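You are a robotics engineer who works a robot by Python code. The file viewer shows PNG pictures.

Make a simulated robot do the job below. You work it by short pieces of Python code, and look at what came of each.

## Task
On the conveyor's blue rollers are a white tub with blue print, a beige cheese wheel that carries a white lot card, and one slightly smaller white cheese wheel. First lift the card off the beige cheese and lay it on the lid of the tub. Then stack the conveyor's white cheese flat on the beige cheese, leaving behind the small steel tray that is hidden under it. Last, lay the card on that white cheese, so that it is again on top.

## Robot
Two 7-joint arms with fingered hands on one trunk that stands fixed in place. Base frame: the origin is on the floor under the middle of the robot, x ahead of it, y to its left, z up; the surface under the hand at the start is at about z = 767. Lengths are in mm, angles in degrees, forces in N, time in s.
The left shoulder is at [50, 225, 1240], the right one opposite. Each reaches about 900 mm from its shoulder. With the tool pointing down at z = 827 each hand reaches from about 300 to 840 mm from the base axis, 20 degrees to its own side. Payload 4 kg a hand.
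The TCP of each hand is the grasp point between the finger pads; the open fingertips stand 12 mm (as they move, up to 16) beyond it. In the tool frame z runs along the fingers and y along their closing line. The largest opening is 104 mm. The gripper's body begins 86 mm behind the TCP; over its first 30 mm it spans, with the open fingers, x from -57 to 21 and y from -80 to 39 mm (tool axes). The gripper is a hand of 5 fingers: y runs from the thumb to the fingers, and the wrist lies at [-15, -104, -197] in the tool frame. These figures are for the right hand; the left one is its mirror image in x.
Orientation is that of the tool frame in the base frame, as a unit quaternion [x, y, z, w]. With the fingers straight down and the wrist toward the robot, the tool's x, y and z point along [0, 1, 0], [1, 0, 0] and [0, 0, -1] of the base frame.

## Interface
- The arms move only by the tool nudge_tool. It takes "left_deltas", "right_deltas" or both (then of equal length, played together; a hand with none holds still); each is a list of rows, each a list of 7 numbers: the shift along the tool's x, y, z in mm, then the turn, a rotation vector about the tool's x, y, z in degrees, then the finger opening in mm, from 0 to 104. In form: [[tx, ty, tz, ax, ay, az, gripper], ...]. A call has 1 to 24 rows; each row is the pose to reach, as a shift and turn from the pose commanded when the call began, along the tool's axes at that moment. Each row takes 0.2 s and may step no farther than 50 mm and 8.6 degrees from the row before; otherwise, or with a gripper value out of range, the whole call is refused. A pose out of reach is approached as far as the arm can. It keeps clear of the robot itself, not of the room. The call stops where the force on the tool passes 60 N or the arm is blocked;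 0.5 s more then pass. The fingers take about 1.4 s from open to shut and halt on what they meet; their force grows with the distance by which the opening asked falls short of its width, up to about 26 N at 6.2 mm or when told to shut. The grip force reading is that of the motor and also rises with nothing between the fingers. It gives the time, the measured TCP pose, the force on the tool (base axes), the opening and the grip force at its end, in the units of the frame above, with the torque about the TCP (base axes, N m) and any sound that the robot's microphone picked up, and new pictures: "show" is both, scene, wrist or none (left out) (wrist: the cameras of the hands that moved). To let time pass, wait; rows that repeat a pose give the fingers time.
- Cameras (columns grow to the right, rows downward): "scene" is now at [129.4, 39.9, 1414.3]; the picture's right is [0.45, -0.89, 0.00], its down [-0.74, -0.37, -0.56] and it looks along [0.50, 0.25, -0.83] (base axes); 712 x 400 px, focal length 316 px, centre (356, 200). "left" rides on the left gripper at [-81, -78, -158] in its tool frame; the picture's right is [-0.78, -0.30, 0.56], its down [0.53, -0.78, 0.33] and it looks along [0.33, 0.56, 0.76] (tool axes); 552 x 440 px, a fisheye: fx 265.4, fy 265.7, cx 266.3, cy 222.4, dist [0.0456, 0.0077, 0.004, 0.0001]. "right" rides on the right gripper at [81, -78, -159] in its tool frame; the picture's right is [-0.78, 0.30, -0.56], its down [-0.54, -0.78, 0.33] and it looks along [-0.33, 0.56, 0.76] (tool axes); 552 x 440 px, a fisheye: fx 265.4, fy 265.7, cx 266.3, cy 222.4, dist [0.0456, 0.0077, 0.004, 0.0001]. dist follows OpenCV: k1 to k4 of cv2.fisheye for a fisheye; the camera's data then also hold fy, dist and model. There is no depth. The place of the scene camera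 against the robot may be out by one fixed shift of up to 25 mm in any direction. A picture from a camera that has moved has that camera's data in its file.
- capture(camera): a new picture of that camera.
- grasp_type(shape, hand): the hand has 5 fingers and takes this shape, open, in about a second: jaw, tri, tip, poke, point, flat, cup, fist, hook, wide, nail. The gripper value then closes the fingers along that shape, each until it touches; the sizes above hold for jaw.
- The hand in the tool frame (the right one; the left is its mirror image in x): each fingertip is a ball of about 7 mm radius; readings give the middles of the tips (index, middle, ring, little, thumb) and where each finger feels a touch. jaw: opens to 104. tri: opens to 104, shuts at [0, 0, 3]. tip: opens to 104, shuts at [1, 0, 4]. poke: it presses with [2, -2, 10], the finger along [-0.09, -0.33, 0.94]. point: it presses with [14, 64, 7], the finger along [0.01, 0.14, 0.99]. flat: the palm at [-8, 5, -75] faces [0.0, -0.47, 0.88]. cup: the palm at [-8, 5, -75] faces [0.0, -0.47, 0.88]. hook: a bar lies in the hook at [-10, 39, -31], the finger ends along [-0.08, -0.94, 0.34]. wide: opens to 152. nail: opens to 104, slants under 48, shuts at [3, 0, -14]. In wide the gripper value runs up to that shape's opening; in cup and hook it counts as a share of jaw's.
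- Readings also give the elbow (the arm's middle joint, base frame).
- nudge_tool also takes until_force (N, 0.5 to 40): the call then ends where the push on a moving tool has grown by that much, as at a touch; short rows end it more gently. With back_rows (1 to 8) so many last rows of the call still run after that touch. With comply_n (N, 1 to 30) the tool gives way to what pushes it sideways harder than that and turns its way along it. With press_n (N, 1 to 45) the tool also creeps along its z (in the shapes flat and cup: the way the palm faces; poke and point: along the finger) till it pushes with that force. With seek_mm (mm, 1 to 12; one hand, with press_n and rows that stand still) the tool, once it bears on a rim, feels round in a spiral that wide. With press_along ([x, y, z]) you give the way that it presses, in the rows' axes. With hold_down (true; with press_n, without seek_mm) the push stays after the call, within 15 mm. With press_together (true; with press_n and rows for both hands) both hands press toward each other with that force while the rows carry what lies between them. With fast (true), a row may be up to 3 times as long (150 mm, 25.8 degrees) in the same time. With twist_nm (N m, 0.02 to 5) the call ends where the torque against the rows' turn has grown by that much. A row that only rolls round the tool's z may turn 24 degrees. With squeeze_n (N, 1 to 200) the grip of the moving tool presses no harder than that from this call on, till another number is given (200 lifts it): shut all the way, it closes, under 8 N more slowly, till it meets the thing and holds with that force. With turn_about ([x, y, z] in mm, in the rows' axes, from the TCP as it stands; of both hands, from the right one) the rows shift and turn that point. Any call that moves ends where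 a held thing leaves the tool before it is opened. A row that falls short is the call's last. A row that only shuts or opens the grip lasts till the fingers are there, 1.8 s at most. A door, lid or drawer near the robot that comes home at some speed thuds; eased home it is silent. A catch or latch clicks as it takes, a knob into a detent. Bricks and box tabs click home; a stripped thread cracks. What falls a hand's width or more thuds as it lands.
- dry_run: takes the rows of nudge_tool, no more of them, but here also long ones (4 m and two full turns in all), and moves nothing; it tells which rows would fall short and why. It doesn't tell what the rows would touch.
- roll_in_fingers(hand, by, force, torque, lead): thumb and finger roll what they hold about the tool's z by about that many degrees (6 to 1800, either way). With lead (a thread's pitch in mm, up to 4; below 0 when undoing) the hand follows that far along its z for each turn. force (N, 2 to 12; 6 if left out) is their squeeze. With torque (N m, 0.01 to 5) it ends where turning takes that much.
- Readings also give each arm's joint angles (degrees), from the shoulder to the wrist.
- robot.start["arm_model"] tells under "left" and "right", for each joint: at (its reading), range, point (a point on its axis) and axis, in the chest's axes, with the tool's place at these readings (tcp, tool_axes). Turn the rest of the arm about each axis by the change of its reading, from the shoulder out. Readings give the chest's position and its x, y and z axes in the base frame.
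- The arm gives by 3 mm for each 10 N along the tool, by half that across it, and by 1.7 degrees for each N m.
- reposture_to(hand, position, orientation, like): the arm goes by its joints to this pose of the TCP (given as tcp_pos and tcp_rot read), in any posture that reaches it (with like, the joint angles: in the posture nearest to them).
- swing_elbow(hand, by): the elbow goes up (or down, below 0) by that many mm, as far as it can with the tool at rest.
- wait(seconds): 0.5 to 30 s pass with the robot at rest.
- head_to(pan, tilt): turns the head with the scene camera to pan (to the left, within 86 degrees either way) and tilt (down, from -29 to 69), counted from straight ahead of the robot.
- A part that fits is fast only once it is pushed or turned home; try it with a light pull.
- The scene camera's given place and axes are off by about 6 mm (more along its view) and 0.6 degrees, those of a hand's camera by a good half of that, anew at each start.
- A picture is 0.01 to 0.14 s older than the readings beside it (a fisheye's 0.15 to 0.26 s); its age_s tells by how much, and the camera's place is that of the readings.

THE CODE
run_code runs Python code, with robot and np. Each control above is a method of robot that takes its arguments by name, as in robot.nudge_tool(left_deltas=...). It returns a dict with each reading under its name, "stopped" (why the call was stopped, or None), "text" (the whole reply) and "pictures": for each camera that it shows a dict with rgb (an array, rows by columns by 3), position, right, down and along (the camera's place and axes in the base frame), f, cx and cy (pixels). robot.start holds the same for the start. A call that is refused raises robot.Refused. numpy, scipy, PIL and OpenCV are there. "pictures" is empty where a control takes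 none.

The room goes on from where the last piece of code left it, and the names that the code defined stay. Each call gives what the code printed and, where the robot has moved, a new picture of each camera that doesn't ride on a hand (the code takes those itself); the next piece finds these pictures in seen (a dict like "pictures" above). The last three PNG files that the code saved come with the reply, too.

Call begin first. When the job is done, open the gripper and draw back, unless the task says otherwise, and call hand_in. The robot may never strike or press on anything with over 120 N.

Request:
begin()

```text
The code runs in /workdir/runs/start0.
t: 0.0
left_tcp_pos: [420.1, 448.0, 1130.9]
left_tcp_rot: [0.556, 0.831, 0.0, -0.001]
left_wrist_force: [0.0, -0.5, 0.0]
left_moment: [0.0, 0.01, -0.01]
left_opening: 103.7
left_grasp_force: 0.0
left_shape: jaw
left_fingertips: [[-5.8, 58.0, 2.8], [10.9, 59.1, 4.3], [27.7, 60.4, -0.2], [43.3, 57.0, -19.0], [-0.2, -59.1, 1.4]]
left_joint angles: [-5.5, 79.3, 29.8, 126.0, 65.4, -92.7, 48.6]
left_elbow: [59.4, 571.4, 1182.9]
right_tcp_pos: [557.3, 0.3, 1112.2]
right_tcp_rot: [0.556, 0.831, 0.0, 0.0]
right_wrist_force: [1.2, 0.6, 0.0]
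right_moment: [0.0, 0.01, 0.03]
right_opening: 103.7
right_grasp_force: 0.1
right_shape: jaw
right_fingertips: [[5.1, 58.2, 2.6], [-10.2, 58.9, 4.3], [-28.0, 57.8, -0.2], [-43.3, 56.6, -18.0], [-0.2, -58.9, 2.0]]
right_joint angles: [73.1, 20.1, -57.2, 102.9, 50.1, -94.0, 44.3]
right_elbow: [371.9, -327.6, 1153.8]
chest position: [0.2, -0.2, 1239.4]
chest axes: [[1.0, 0.0, 0.0], [0.0, 1.0, 0.0], [0.0, 0.0, 1.0]]
head pan, tilt: [26.7, 55.7]
at 0 s; pictures: scene
```

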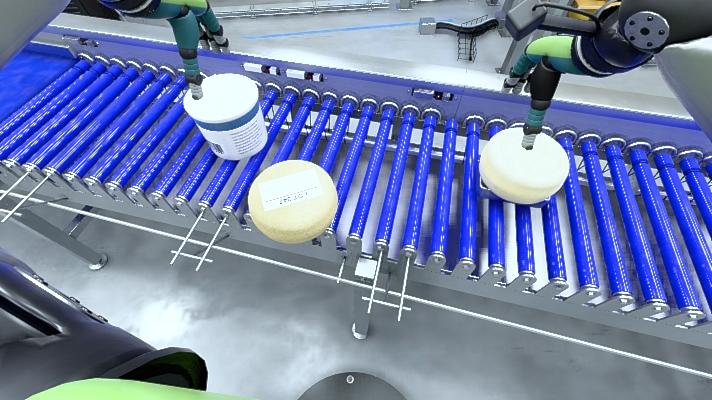

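```python
from PIL import Image
import json
print(robot.start.keys())
print(robot.start['arm_model'])
print({k:v for k,v in robot.start['pictures']['scene'].items() if k!='rgb'})
P={}
for c in ['scene','left','right']:
    r=robot.capture(camera=c)
    p=r['pictures'][c]; P[c]=p
    print({k:v for k,v in p.items() if k!='rgb'})
    im=Image.fromarray(p['rgb']); im=im.resize((im.width*2,im.height*2),Image.LANCZOS); im.save(c+'.png')
```

```text
dict_keys(['stopped', 'text', 't', 'left_tcp_pos', 'left_tcp_rot', 'left_wrist_force', 'left_moment', 'left_opening', 'left_grasp_force', 'left_shape', 'left_fingertips', 'left_joint angles', 'left_elbow', 'right_tcp_pos', 'right_tcp_rot', 'right_wrist_force', 'right_moment', 'right_opening', 'right_grasp_force', 'right_shape', 'right_fingertips', 'right_joint angles', 'right_elbow', 'chest position', 'chest axes', 'head pan, tilt', 'pictures', 'arm_model'])
{'left': {'at': [-5.54, 79.25, 29.79, 126.01, 65.38, -92.66, 48.65], 'range': [[-66.0, 170.0], [-23.0, 147.0], [-147.0, 147.0], [2.0, 144.0], [-164.0, 164.0], [-115.0, 115.0], [-172.0, 172.0]], 'point': [[50.0, 155.0, 0.0], [50.0, 225.0, 0.0], [48.1, 328.2, -19.5], [61.9, 570.7, -56.9], [151.3, 534.6, -9.4], [319.0, 421.8, 88.1], [349.6, 434.4, 44.2]], 'axis': [[0.0, -1.0, 0.0], [0.9953, 0.0, -0.0966], [0.018, -0.9825, 0.1856], [0.412, -0.1619, -0.8967], [-0.7475, 0.5027, -0.4342], [-0.3021, -0.8394, -0.4518], [-0.5563, -0.2297, 0.7986]], 'slides': [False, False, False, False, False, False, False], 'tcp': [421.3, 447.8, -109.1], 'tool_axes': [[-0.3815, 0.9244, 0.0001], [0.9244, 0.3815, 0.0001], [0.0001, 0.0001, -1.0]]}, 'right': {'at': [73.06, 20.1, -57.16, 102.92, 50.09, -93.96, 44.31], 'range': [[-66.0, 170.0], [-23.0, 147.0], [-147.0, 147.0], [2.0, 144.0], [-164.0, 164.0],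 [-115.0, 115.0], [-172.0, 172.0]], 'point': [[50.0, -155.0, 0.0], [50.0, -225.0, 0.0], [144.3, -261.1, -28.7], [373.1, -329.5, -87.1], [416.1, -243.3, -39.3], [466.0, -53.5, 69.5], [496.5, -40.9, 25.6]], 'axis': [[0.0, -1.0, 0.0], [-0.2914, 0.0, -0.9566], [0.8984, -0.3436, -0.2737], [0.0666, -0.5092, 0.858], [0.2224, 0.8459, 0.4847], [0.7888, -0.4483, 0.4204], [0.5562, 0.2297, -0.7987]], 'slides': [False, False, False, False, False, False, False], 'tcp': [556.8, 0.2, -127.8], 'tool_axes': [[-0.3818, 0.9242, -0.0001], [0.9242, 0.3818, 0.0], [0.0, -0.0001, -1.0]]}}
{'position': array([ 129.4,   39.9, 1414.3]), 'right': array([ 0.4497, -0.8932,  0.    ]), 'down': array([-0.7375, -0.3714, -0.5641]), 'along': array([ 0.5038,  0.2537, -0.8257]), 'f': 315.5, 'cx': 356.0, 'cy': 200.0, 'age_s': 0.054}
{'position': array([ 129.4,   39.9, 1414.3]), 'right': array([ 0.4497, -0.8932,  0.    ]), 'down': array([-0.7375, -0.3714, -0.5641]), 'along': array([ 0.5038,  0.2537, -0.8257]), 'f': 315.5, 'cx': 356.0, 'cy': 200.0, 'age_s': 0.054}
{'position': array([ 380.4,  343.4, 1288.7]), 'right': array([ 0.0221, -0.8314, -0.5553]), 'down': array([-0.9216,  0.1984, -0.3337]), 'along': array([ 0.3875,  0.5191, -0.7618]), 'f': 265.4, 'cx': 266.3, 'cy': 222.4, 'fy': 265.7, 'dist': array([0.0456, 0.0077, 0.004 , 0.0001]), 'model': 'fisheye', 'age_s': 0.186}
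{'position': array([ 453.7,   45.1, 1271.6]), 'right': array([ 0.5707, -0.604 ,  0.5562]), 'down': array([-0.513 , -0.7912, -0.333 ]), 'along': array([ 0.6413, -0.0953, -0.7613]), 'f': 265.4, 'cx': 266.3, 'cy': 222.4, 'fy': 265.7, 'dist': array([0.0456, 0.0077, 0.004 , 0.0001]), 'model': 'fisheye', 'age_s': 0.198}
at 0 s; pictures: scene.png, left.png, right.png
```

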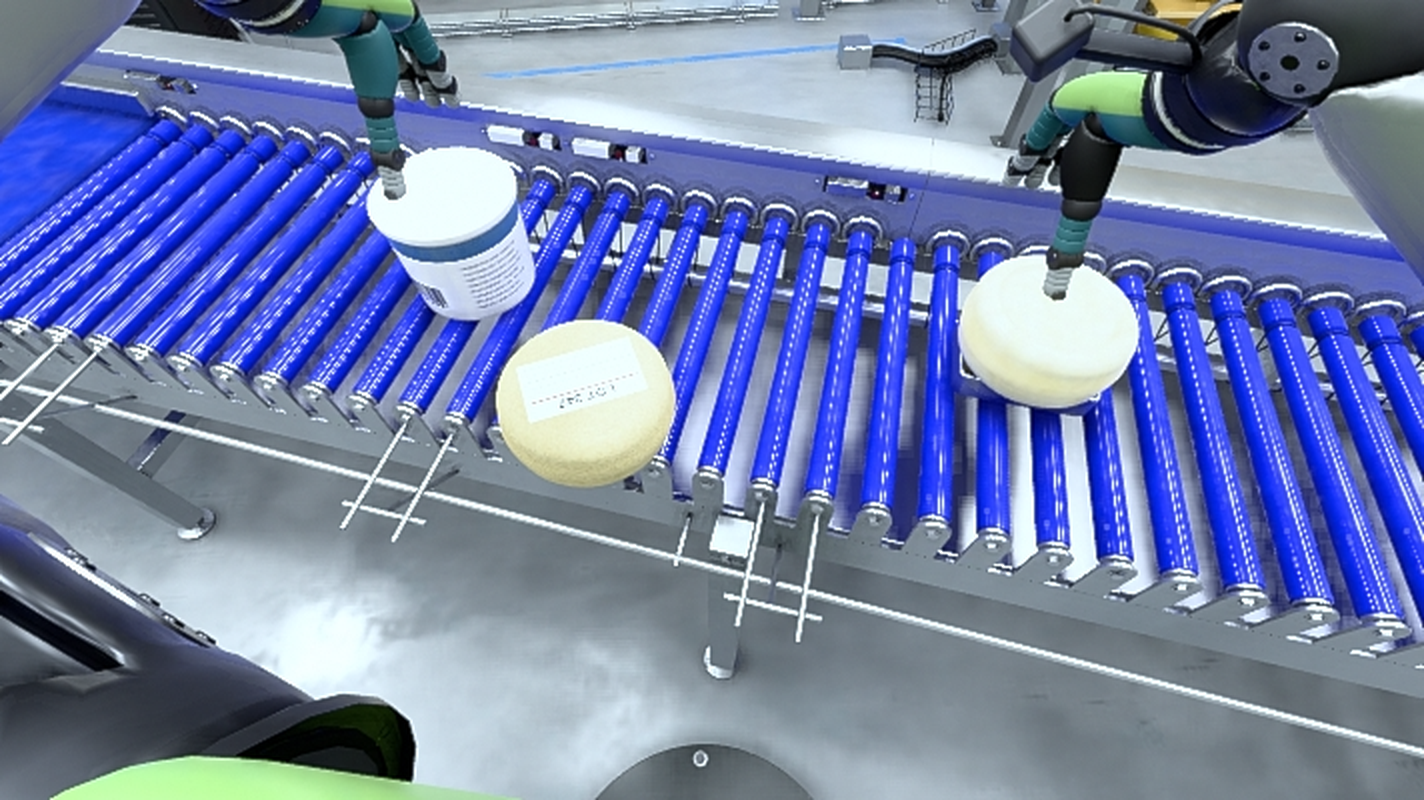

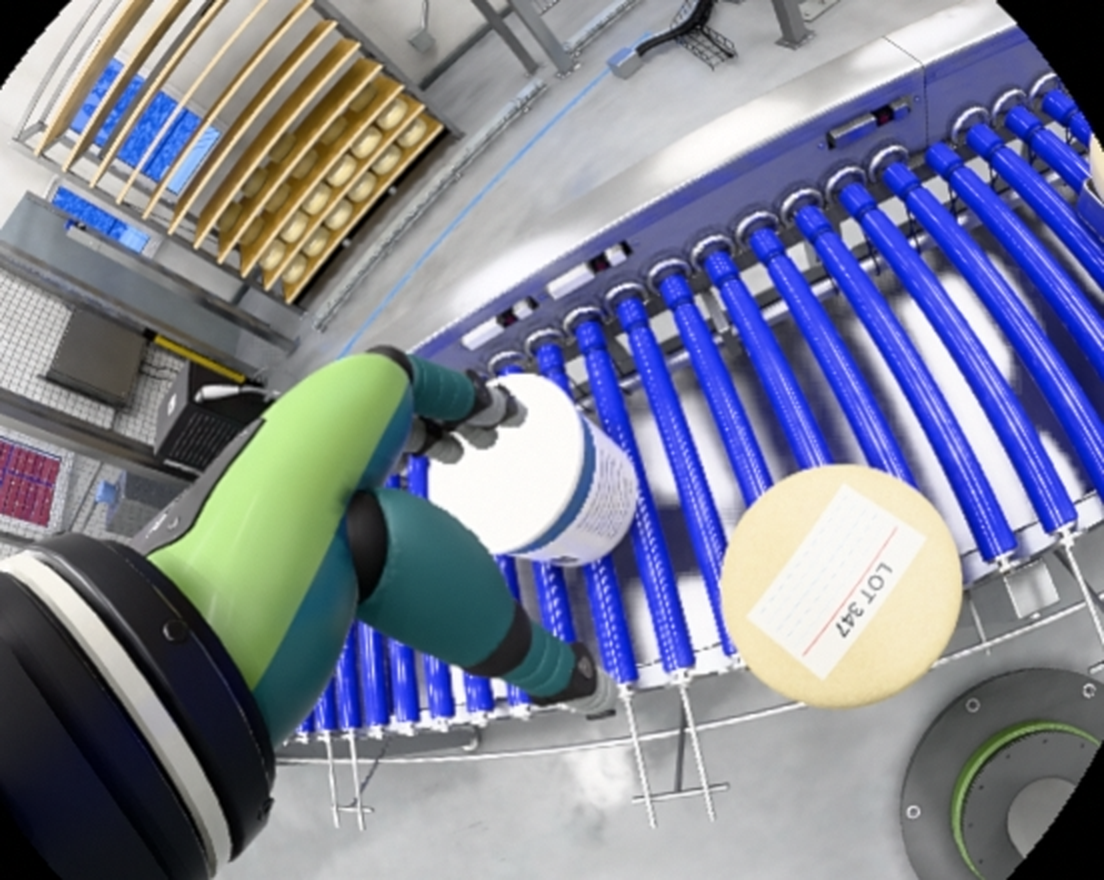

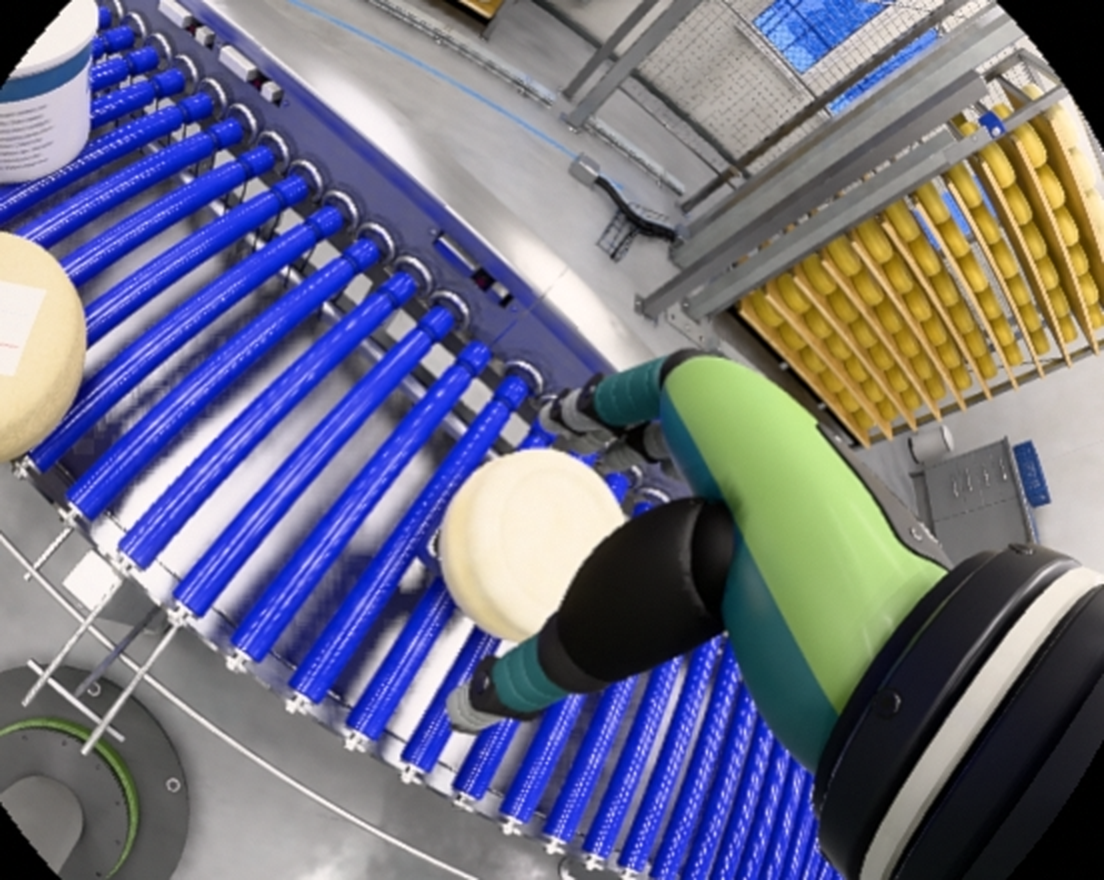

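```python
import cv2
from scipy.spatial.transform import Rotation as Rot
from PIL import ImageDraw
np.set_printoptions(precision=2,suppress=True,linewidth=150)
def ray(p,u,v):
    if p.get('model')=='fisheye':
        x=(u-p['cx'])/p['f']; y=(v-p['cy'])/p['fy']
        rd=np.hypot(x,y); th=rd; k=p['dist']
        for _ in range(20):
            g=th*(1+k[0]*th**2+k[1]*th**4+k[2]*th**6+k[3]*th**8)-rd
            dg=1+3*k[0]*th**2+5*k[1]*th**4+7*k[2]*th**6+9*k[3]*th**8
            th-=g/dg
        s=np.sin(th)/rd if rd>1e-9 else 1
        d=np.array([x*s,y*s,np.cos(th)])
    else:
        d=np.array([(u-p['cx'])/p['f'],(v-p['cy'])/p['f'],1.]); d/=np.linalg.norm(d)
    w=d[0]*np.array(p['right'])+d[1]*np.array(p['down'])+d[2]*np.array(p['along'])
    return np.array(p['position'],float), w/np.linalg.norm(w)
def proj(p,X):
    X=np.atleast_2d(np.array(X,float))-p['position']
    x=X@p['right'];y=X@p['down'];z=X@p['along']
    if p.get('model')=='fisheye':
        r=np.hypot(x,y); th=np.arctan2(r,z);k=p['dist']
        rd=th*(1+k[0]*th**2+k[1]*th**4+k[2]*th**6+k[3]*th**8)
        r=np.maximum(r,1e-9)
        return np.stack([p['cx']+p['f']*rd*x/r,p['cy']+p['fy']*rd*y/r],1)
    return np.stack([p['cx']+p['f']*x/z,p['cy']+p['f']*y/z],1)
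def onz(p,u,v,z):
    o,d=ray(p,u,v); return o+d*(z-o[2])/d[2]
def tri(obs):
    A=np.zeros((3,3));b=np.zeros(3);rs=[]
    for p,u,v in obs:
        o,d=ray(p,u,v);M=np.eye(3)-np.outer(d,d);A+=M;b+=M@o;rs.append((o,M))
    X=np.linalg.solve(A,b)
    return X,[round(float(np.linalg.norm(M@(X-o))),1) for o,M in rs]
def crop(p,box,s,name,pts=None,grid=True):
    im=Image.fromarray(p['rgb']).crop(box); im=im.resize((im.width*s,im.height*s),Image.BICUBIC)
    d=ImageDraw.Draw(im)
    if grid:
        st=10 if s>=6 else 20
        for u in range((box[0]//st+1)*st,box[2],st):
            x=(u-box[0]+.5)*s; d.line([(x,0),(x,8)],fill=(255,0,0)); d.text((x+2,8),str(u),fill=(255,0,0))
        for v in range((box[1]//st+1)*st,box[3],st):
            y=(v-box[1]+.5)*s; d.line([(0,y),(8,y)],fill=(255,0,0)); d.text((10,y-5),str(v),fill=(255,0,0))
    if pts is not None:
        for u,v in pts:
            x=(u-box[0]+.5)*s;y=(v-box[1]+.5)*s; d.ellipse([x-1.5,y-1.5,x+1.5,y+1.5],fill=(255,0,0))
    im.save(name)
crop(P['scene'],(235,145,350,255),8,'a.png')
crop(P['left'],(350,220,490,365),7,'b.png')
crop(P['scene'],(465,115,585,220),8,'c.png')
```

```text
at 0 s; pictures: a.png, b.png, c.png
```

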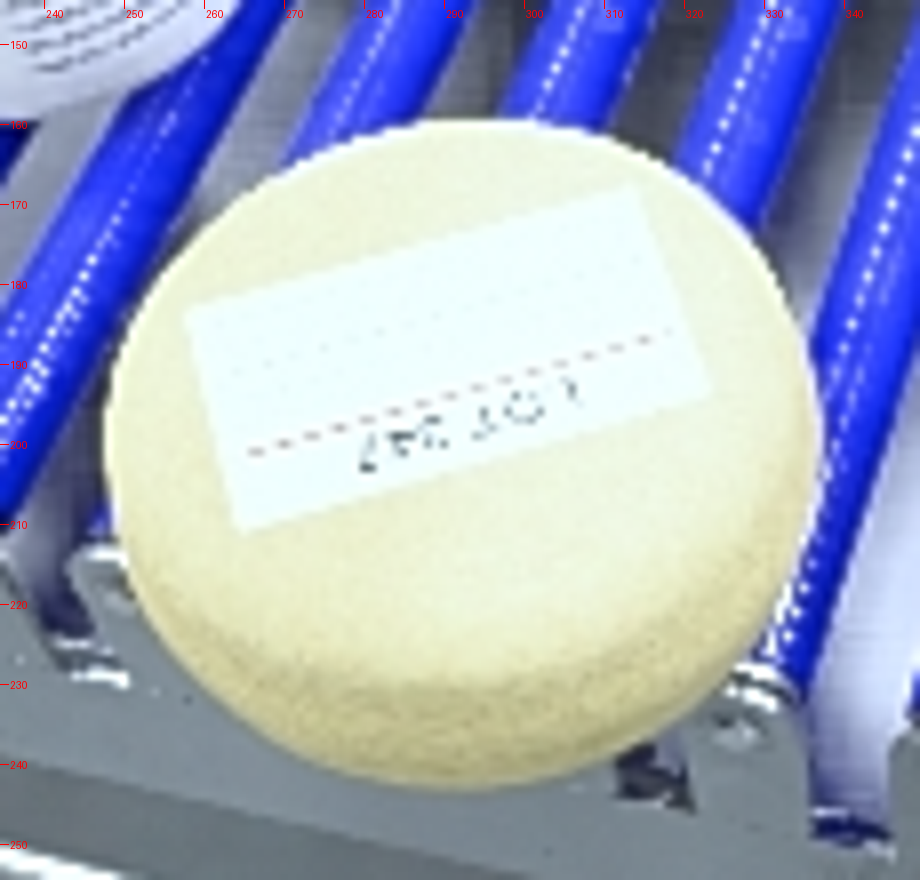

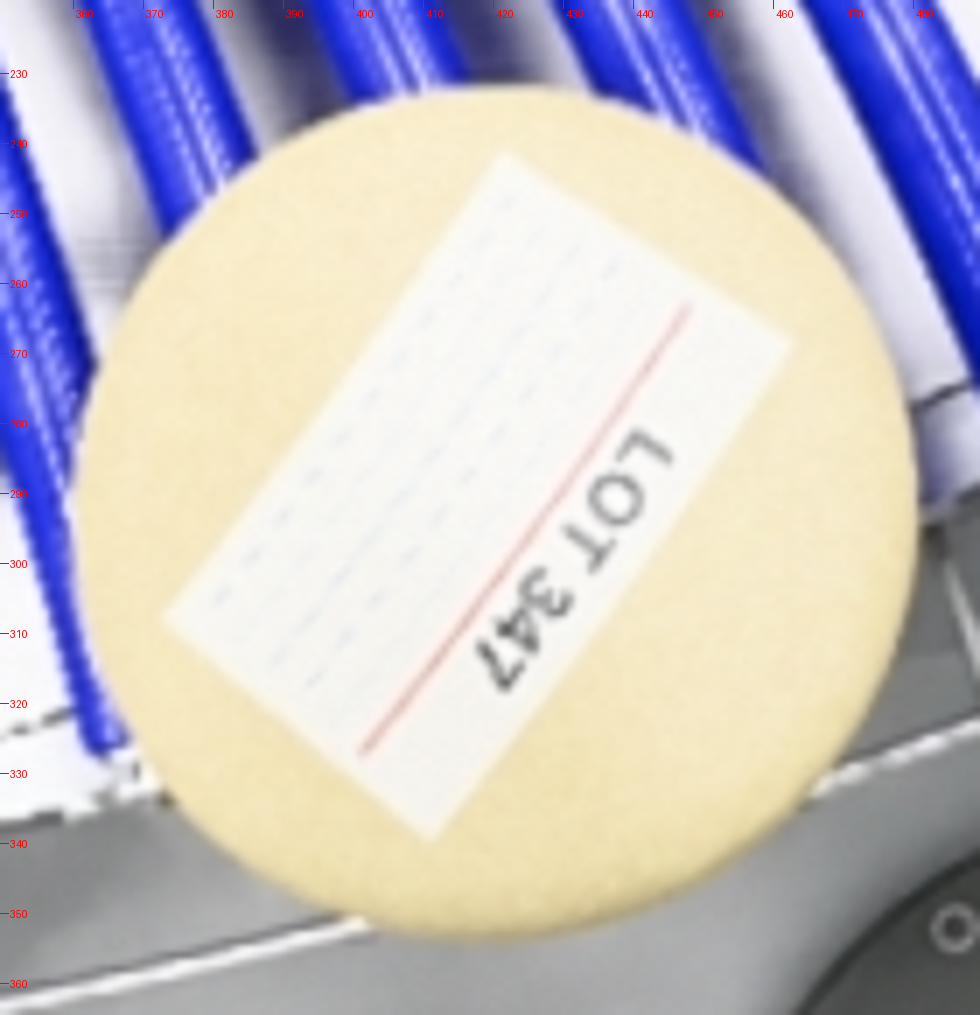

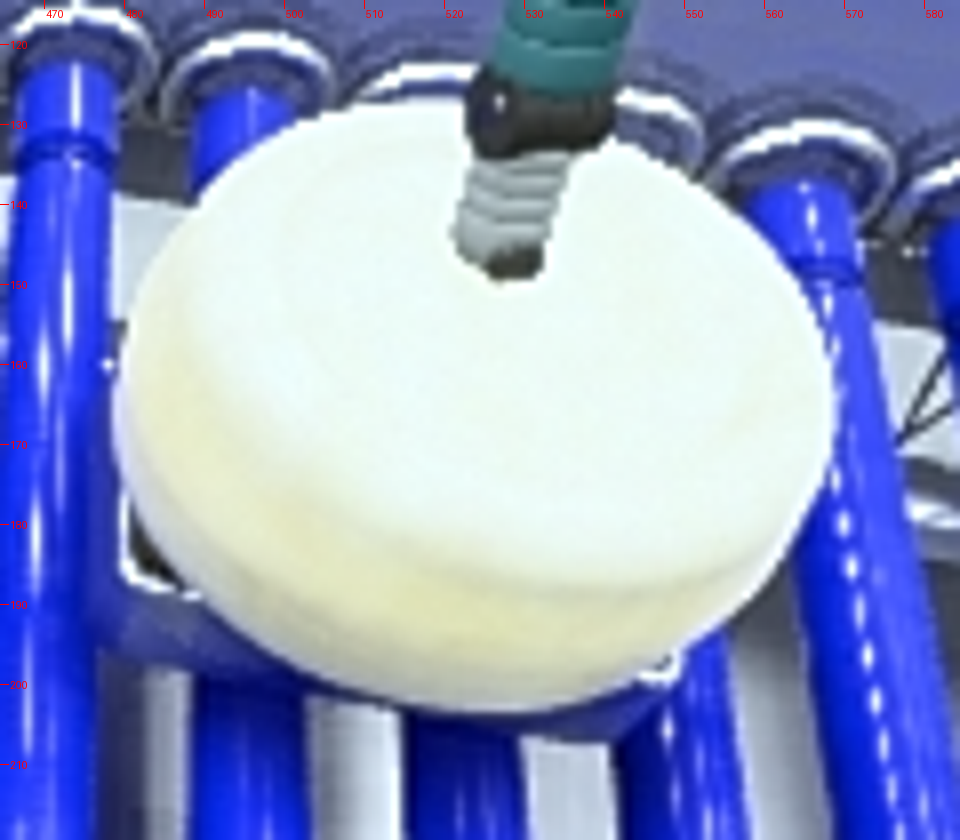

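```python
sc=[(257.9,183.4),(313.9,167.4),(323.75,193.6),(264.5,211.1)]
lf=[(372.5,307.9),(421.2,240.6),(462.9,268.5),(411.1,339.9)]
C=[]
for a,b in zip(sc,lf):
    X,e=tri([(P['scene'],*a),(P['left'],*b)]);print(X,e);C.append(X)
C=np.array(C);print(np.linalg.norm(C-np.roll(C,1,0),axis=1),C.mean(0))
crop(P['scene'],(170,60,285,170),8,'a.png')
crop(P['left'],(200,175,330,295),7,'b.png')
crop(P['right'],(200,210,330,335),7,'c.png')
```

```text
[411.95 430.66 852.39] [2.5, 2.5]
[507.36 340.71 854.3 ] [1.6, 1.6]
[452.71 283.45 854.18] [2.1, 2.1]
[357.58 372.79 854.31] [2.7, 2.7]
[ 79.42 131.14  79.16 130.5 ] [432.4  356.9  853.79]
at 0 s; pictures: a.png, b.png, c.png
```

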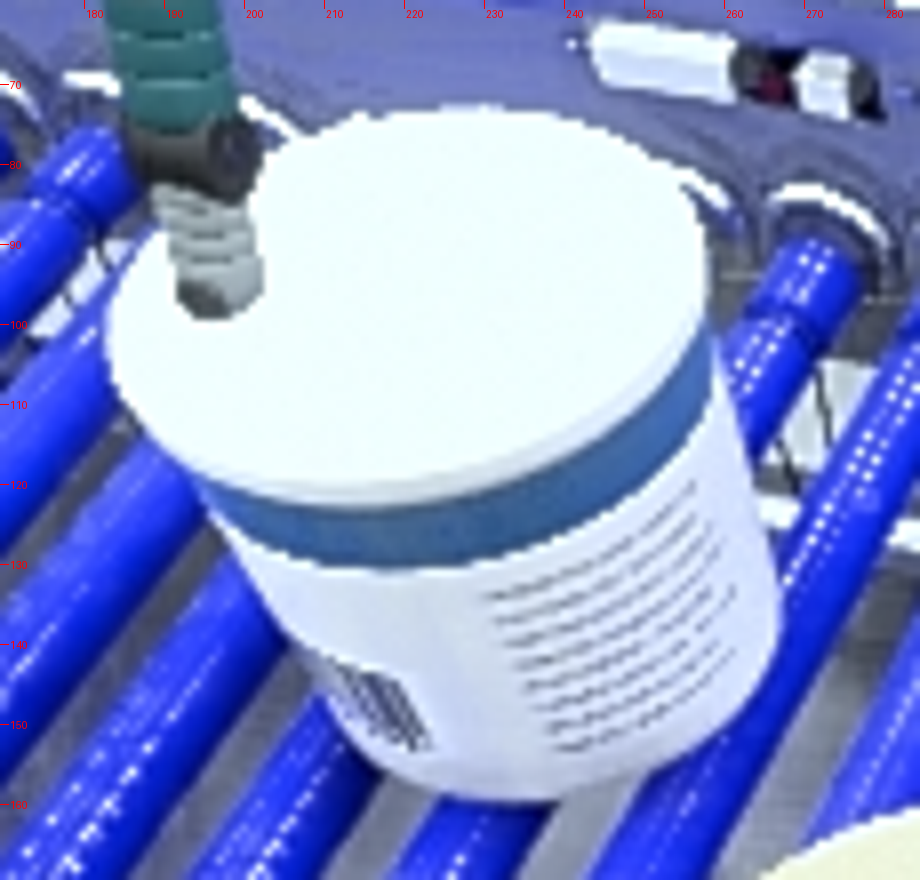

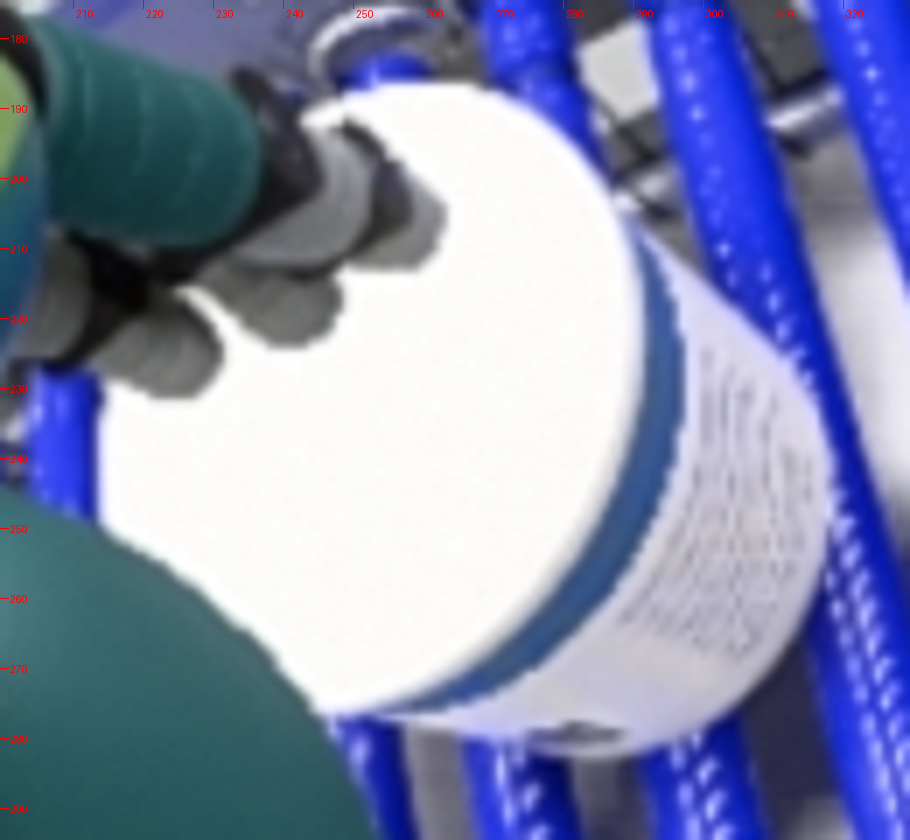

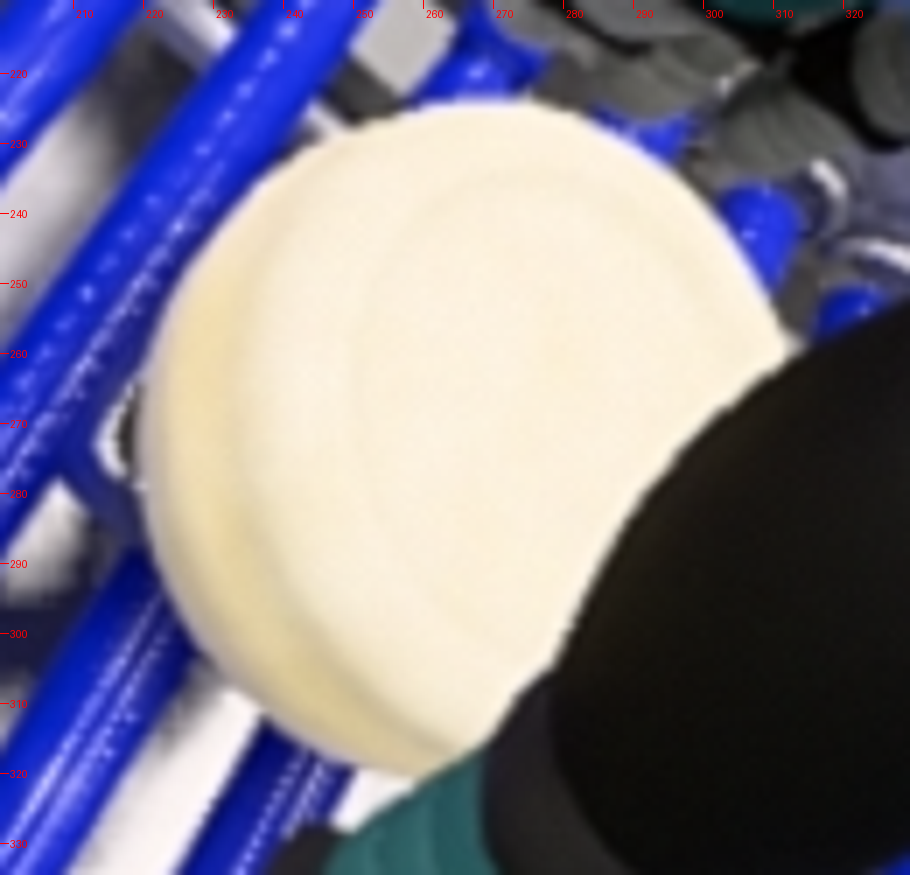

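```python
S={'r':robot.start}
def upd(r):
    S['r']=r; return r
def pose(h):
    r=S['r']; return np.array(r[h+'_tcp_pos'],float), Rot.from_quat(r[h+'_tcp_rot'])
CMD={h:pose(h) for h in ('left','right')}
GR={'left':104,'right':104}
def sync(h=None):
    for k in ([h] if h else ['left','right']): CMD[k]=pose(k)
def mkR(z,y):
    z=np.array(z,float);z/=np.linalg.norm(z);y=np.array(y,float);y-=z*(y@z);y/=np.linalg.norm(y)
    return Rot.from_matrix(np.stack([np.cross(y,z),y,z],1))
def row(h,p,R,g):
    p0,R0=CMD[h]
    return [float(x) for x in [*R0.inv().apply(np.array(p)-p0),*(R0.inv()*R).as_rotvec(degrees=True),g]]
def interp(p0,R0,p,R,n):
    rv=(R0.inv()*R).as_rotvec()
    return [(p0+(np.array(p,float)-p0)*(i/n),R0*Rot.from_rotvec(rv*i/n)) for i in range(1,n+1)]
def nsteps(h,p,R,step,ang):
    p0,R0=CMD[h]
    return max(1,int(np.ceil(max(np.linalg.norm(np.array(p)-p0)/step,np.degrees((R0.inv()*R).magnitude())/ang))))
def show(r,hs=('left','right')):
    print('t',r['t'],'stopped:',r['stopped'])
    for h in hs:
        R=Rot.from_quat(r[h+'_tcp_rot']).as_matrix()
        print(h,'pos',r[h+'_tcp_pos'],'y',R[:,1],'z',R[:,2],'F',r[h+'_wrist_force'],'M',r[h+'_moment'],'open',r[h+'_opening'],'gf',r[h+'_grasp_force'],'q',r[h+'_joint angles'],'elb',r[h+'_elbow'])
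    for k in r:
        if 'touch' in k or 'sound' in k: print(k,r[k])
def move(h,p=None,R=None,g=None,step=30,ang=6,hold=0,quiet=False,**kw):
    p0,R0=CMD[h]
    p=p0 if p is None else np.array(p,float); R=R0 if R is None else R
    if g is not None: GR[h]=g
    way=interp(p0,R0,p,R,nsteps(h,p,R,step,ang))+[(p,R)]*hold
    while way:
        part,way=way[:24],way[24:]
        r=upd(robot.nudge_tool(**{h+'_deltas':[row(h,a,b,GR[h]) for a,b in part]},**kw))
        CMD[h]=part[-1]
        err=np.linalg.norm(pose(h)[0]-CMD[h][0])
        if r['stopped'] or err>8:
            print('!!',r['stopped'],'err',err); sync(h); break
    if not quiet: show(r,(h,))
    return r
def dry(h,poses):
    r=robot.dry_run(**{h+'_deltas':[row(h,a,b,GR[h]) for a,b in poses]})
    return r
def cap(c,name=None,s=2):
    p=robot.capture(camera=c)['pictures'][c]
    if name:
        im=Image.fromarray(p['rgb']); im.resize((im.width*s,im.height*s),Image.LANCZOS).save(name)
    return p
p,R=CMD['left']
print(dry('left',[(np.array([470,470,1060.]),R)])['text'])
r=move('left',[480,490,1070])
print(r['text'])
L1=cap('left','a.png')
```

```text
every row is in reach
left fingertips at the last pose, as now bent (base frame): [[527.0, 486.0, 1057.0], [522.0, 502.0, 1056.0], [516.0, 519.0, 1060.0], [508.0, 531.0, 1079.0], [417.0, 447.0, 1058.0]]
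t 1.3 stopped: None
left pos [481.7, 488.7, 1069.4] y [ 0.92  0.38 -0.  ] z [-0. -0. -1.] F [-1.5, -1.0, 1.0] M [-0.01, 0.03, 0.0] open 103.7 gf 0.0 q [-7.9, 89.8, 12.9, 113.4, 64.4, -69.4, 49.7] elb [68.9, 577.2, 1241.2]
t: 1.3
left_tcp_pos: [481.7, 488.7, 1069.4]
left_tcp_rot: [0.556, 0.831, -0.001, -0.001]
left_wrist_force: [-1.5, -1.0, 1.0]
left_moment: [-0.01, 0.03, 0.0]
left_opening: 103.7
left_grasp_force: 0.0
left_shape: jaw
left_fingertips: [[-5.8, 58.0, 2.8], [10.9, 59.1, 4.3], [27.7, 60.4, -0.2], [43.3, 57.0, -19.0], [-0.2, -59.1, 1.4]]
left_joint angles: [-7.9, 89.8, 12.9, 113.4, 64.4, -69.4, 49.7]
left_elbow: [68.9, 577.2, 1241.2]
right_tcp_pos: [557.3, 0.4, 1112.3]
right_tcp_rot: [0.556, 0.831, 0.0, 0.0]
right_wrist_force: [-0.1, 0.7, 0.4]
right_moment: [-0.01, 0.0, -0.02]
right_opening: 103.7
right_grasp_force: 0.0
right_shape: jaw
right_fingertips: [[5.1, 58.2, 2.6], [-10.2, 58.9, 4.3], [-28.0, 57.8, -0.2], [-43.3, 56.6, -18.0], [-0.2, -58.9, 2.0]]
right_joint angles: [73.1, 20.1, -57.2, 102.9, 50.1, -94.0, 44.3]
right_elbow: [371.9, -327.6, 1153.8]
left joints allow a turn about the tool's z of: [200.0, -160.0]
chest position: [0.1, -0.2, 1239.4]
chest axes: [[1.0, 0.0, 0.0001], [0.0, 1.0, 0.0], [-0.0001, 0.0, 1.0]]
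head pan, tilt: [26.7, 55.7]
at 1 s; pictures: scene, a.png
```

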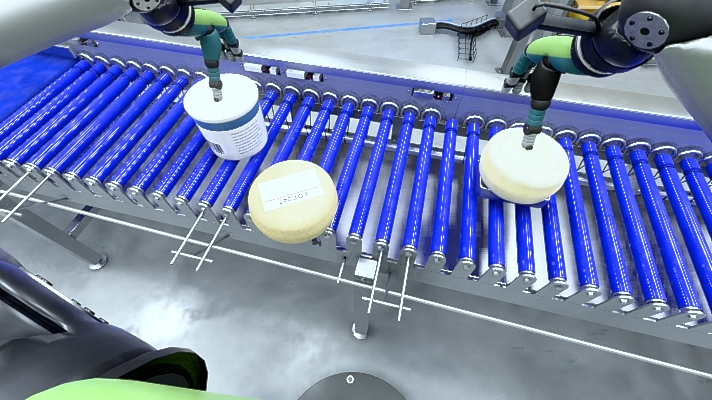

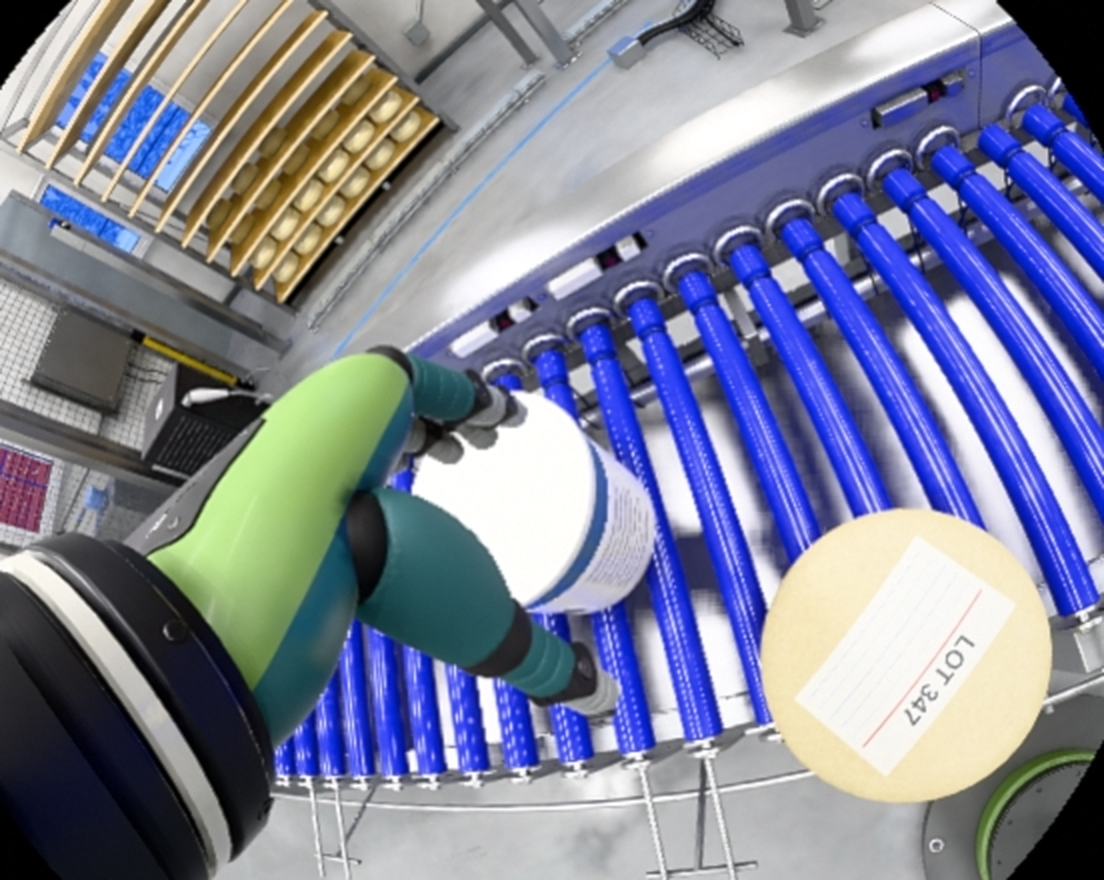

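```python
r=move('left',[470,660,1090])
L2=cap('left','a.png')
r=move('right',[570,-130,1060])
R1=cap('right','b.png')
r=move('left',[380,370,1030])
L3=cap('left','c.png')
```

```text
t 3.0 stopped: None
left pos [469.0, 660.1, 1089.6] y [ 0.92  0.38 -0.  ] z [-0. -0. -1.] F [0.0, -0.4, 0.2] M [0.05, -0.01, 0.01] open 103.7 gf 0.1 q [-6.1, 79.1, 26.8, 87.1, 68.6, -73.6, 13.9] elb [62.7, 568.3, 1180.7]
t 4.4 stopped: None
right pos [568.3, -130.0, 1061.3] y [0.92 0.38 0.  ] z [ 0.  0. -1.] F [0.6, 0.3, 0.7] M [-0.03, 0.0, 0.0] open 103.7 gf 0.1 q [62.9, 38.9, -51.6, 108.5, 54.0, -84.3, 32.9] elb [306.0, -430.7, 1120.0]
t 6.9 stopped: None
left pos [380.9, 369.9, 1028.9] y [0.92 0.38 0.  ] z [ 0.  0. -1.] F [-0.3, 0.1, 0.2] M [0.02, 0.03, 0.01] open 103.7 gf 0.2 q [-10.7, 69.5, 16.7, 142.4, 47.1, -92.9, 61.7] elb [45.4, 555.8, 1120.8]
at 7 s; pictures: scene, a.png, b.png, c.png
```

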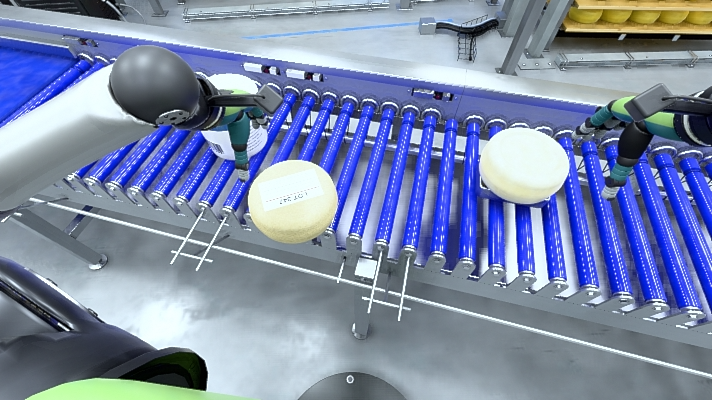

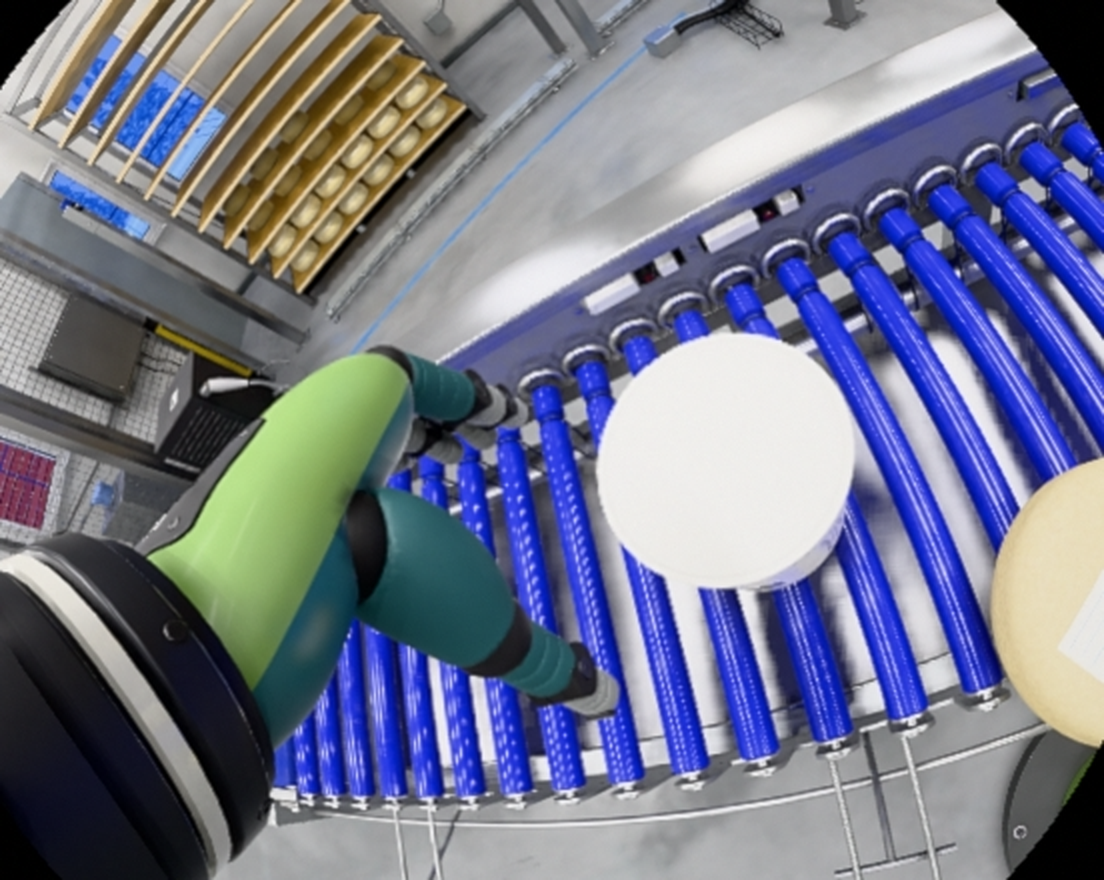

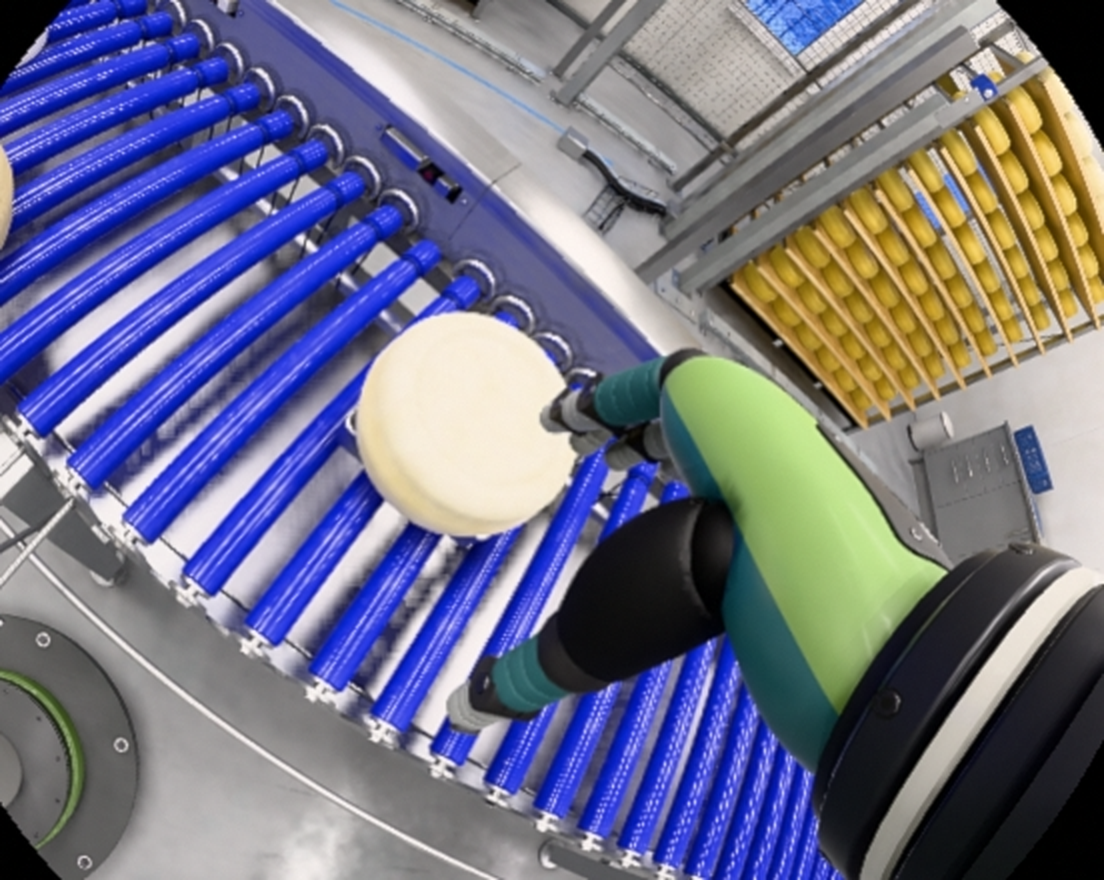

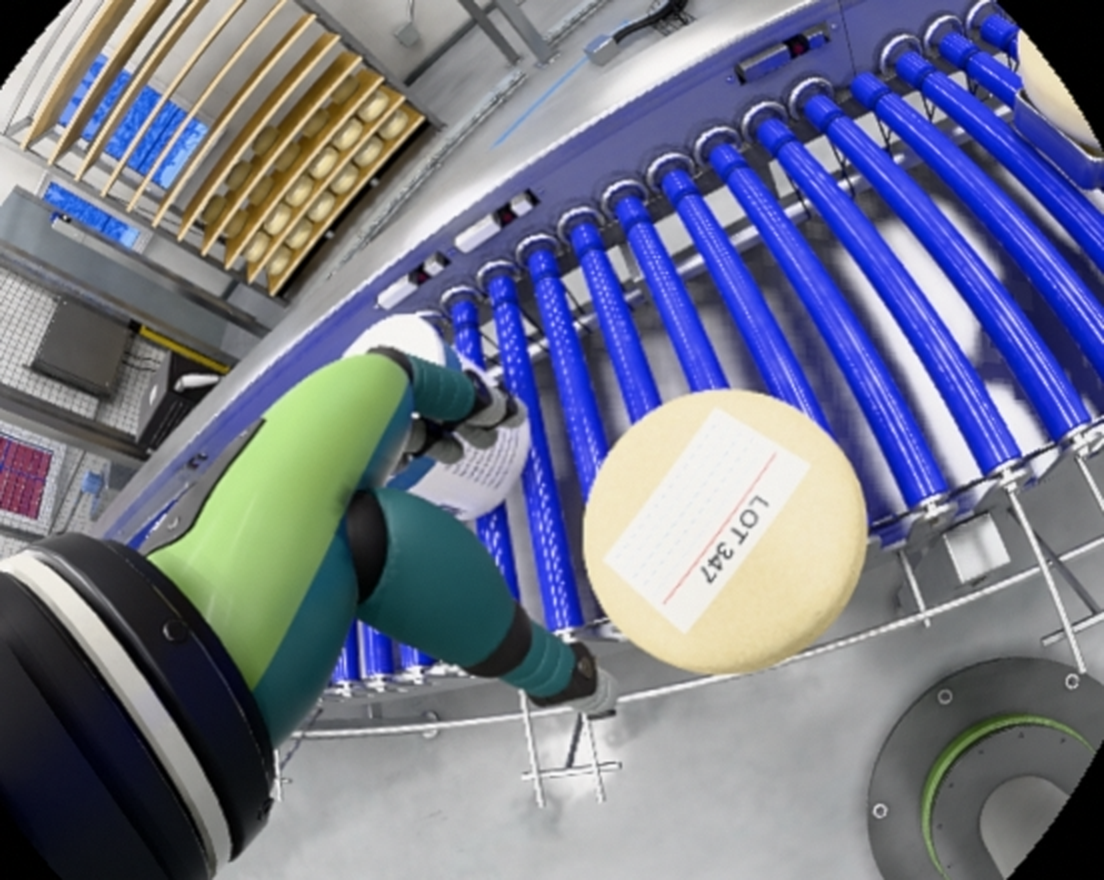

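```python
from scipy.optimize import least_squares
from scipy import ndimage as ndi
from scipy.spatial import ConvexHull
SC1=seen['scene']
obs={'A':[(P['left'],372.5,307.9),(L1,397.3,349.3),(L3,301.8,280.8)],
'B':[(P['left'],421.2,240.6),(L1,459.8,267.8),(L3,357.8,203.8)],
'C':[(P['left'],462.9,268.5),(L1,507.3,302.3),(L3,404.8,231.8)],
'D':[(P['left'],411.1,339.9),(L1,442.8,387.8),(L3,342.8,316.3)]}
C=[]
for k,o in obs.items():
    X,e=tri(o);print(k,X,e);C.append(X)
C=np.array(C);print(np.linalg.norm(C-np.roll(C,1,0),axis=1),C.mean(0))
def edge_pts(p,c,rmax,n=72,rmin=10):
    # radial search for first strong move to blue
    im=p['rgb'].astype(float); f=im[...,0]-0.6*im[...,2]
    out=[]
    for a in np.linspace(0,2*np.pi,n,endpoint=False):
        rr=np.arange(rmin,rmax,0.25); u=c[0]+rr*np.cos(a); v=c[1]+rr*np.sin(a)
        ok=(u>0)&(u<im.shape[1]-1)&(v>0)&(v<im.shape[0]-1)
        s=ndi.map_coordinates(f,[v,u],order=1,mode='nearest')
        idx=np.where((s<-40)&ok)[0]
        if len(idx)==0: continue
        i=idx[0]
        if i<14 or i+6>=len(s): continue
        hi=s[i-14]; lo=s[i:i+6].min()
        if hi<55: continue
        mid=(hi+lo)/2; j=i+4
        while j>0 and s[j]<mid: j-=1
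        out.append((u[j],v[j]))
    return np.array(out)
E={}
E['b']=[(P['left'],edge_pts(P['left'],(420,293),75)),(L1,edge_pts(L1,(453,327),85)),(L3,edge_pts(L3,(362,266),85)),(SC1,edge_pts(SC1,(293,200),55)),(P['right'],edge_pts(P['right'],(10,170),70)),(L2,edge_pts(L2,(540,300),80))]
E['w']=[(P['right'],edge_pts(P['right'],(262,268),60)),(R1,edge_pts(R1,(232,212),70)),(SC1,edge_pts(SC1,(524,165),55))]
E['t']=[(L2,edge_pts(L2,(363,230),80)),(L1,edge_pts(L1,(275,250),70)),(SC1,edge_pts(P['scene'],(228,115),60))]
crop(L3,(280,180,450,350),5,'a.png',E['b'][2][1])
crop(R1,(160,140,310,290),5,'b.png',E['w'][1][1])
crop(L2,(280,150,450,310),5,'c.png',E['t'][0][1])
```

```text
A [407.25 430.85 854.92] [2.8, 1.6, 1.3]
B [501.61 339.93 860.  ] [3.1, 2.0, 1.2]
C [449.16 284.54 857.24] [1.4, 1.8, 1.2]
D [354.2 373.6 854.8] [1.7, 1.4, 1.0]
[ 78.05 131.14  76.33 130.21] [428.06 357.23 856.74]
at 7 s; pictures: a.png, b.png, c.png
```

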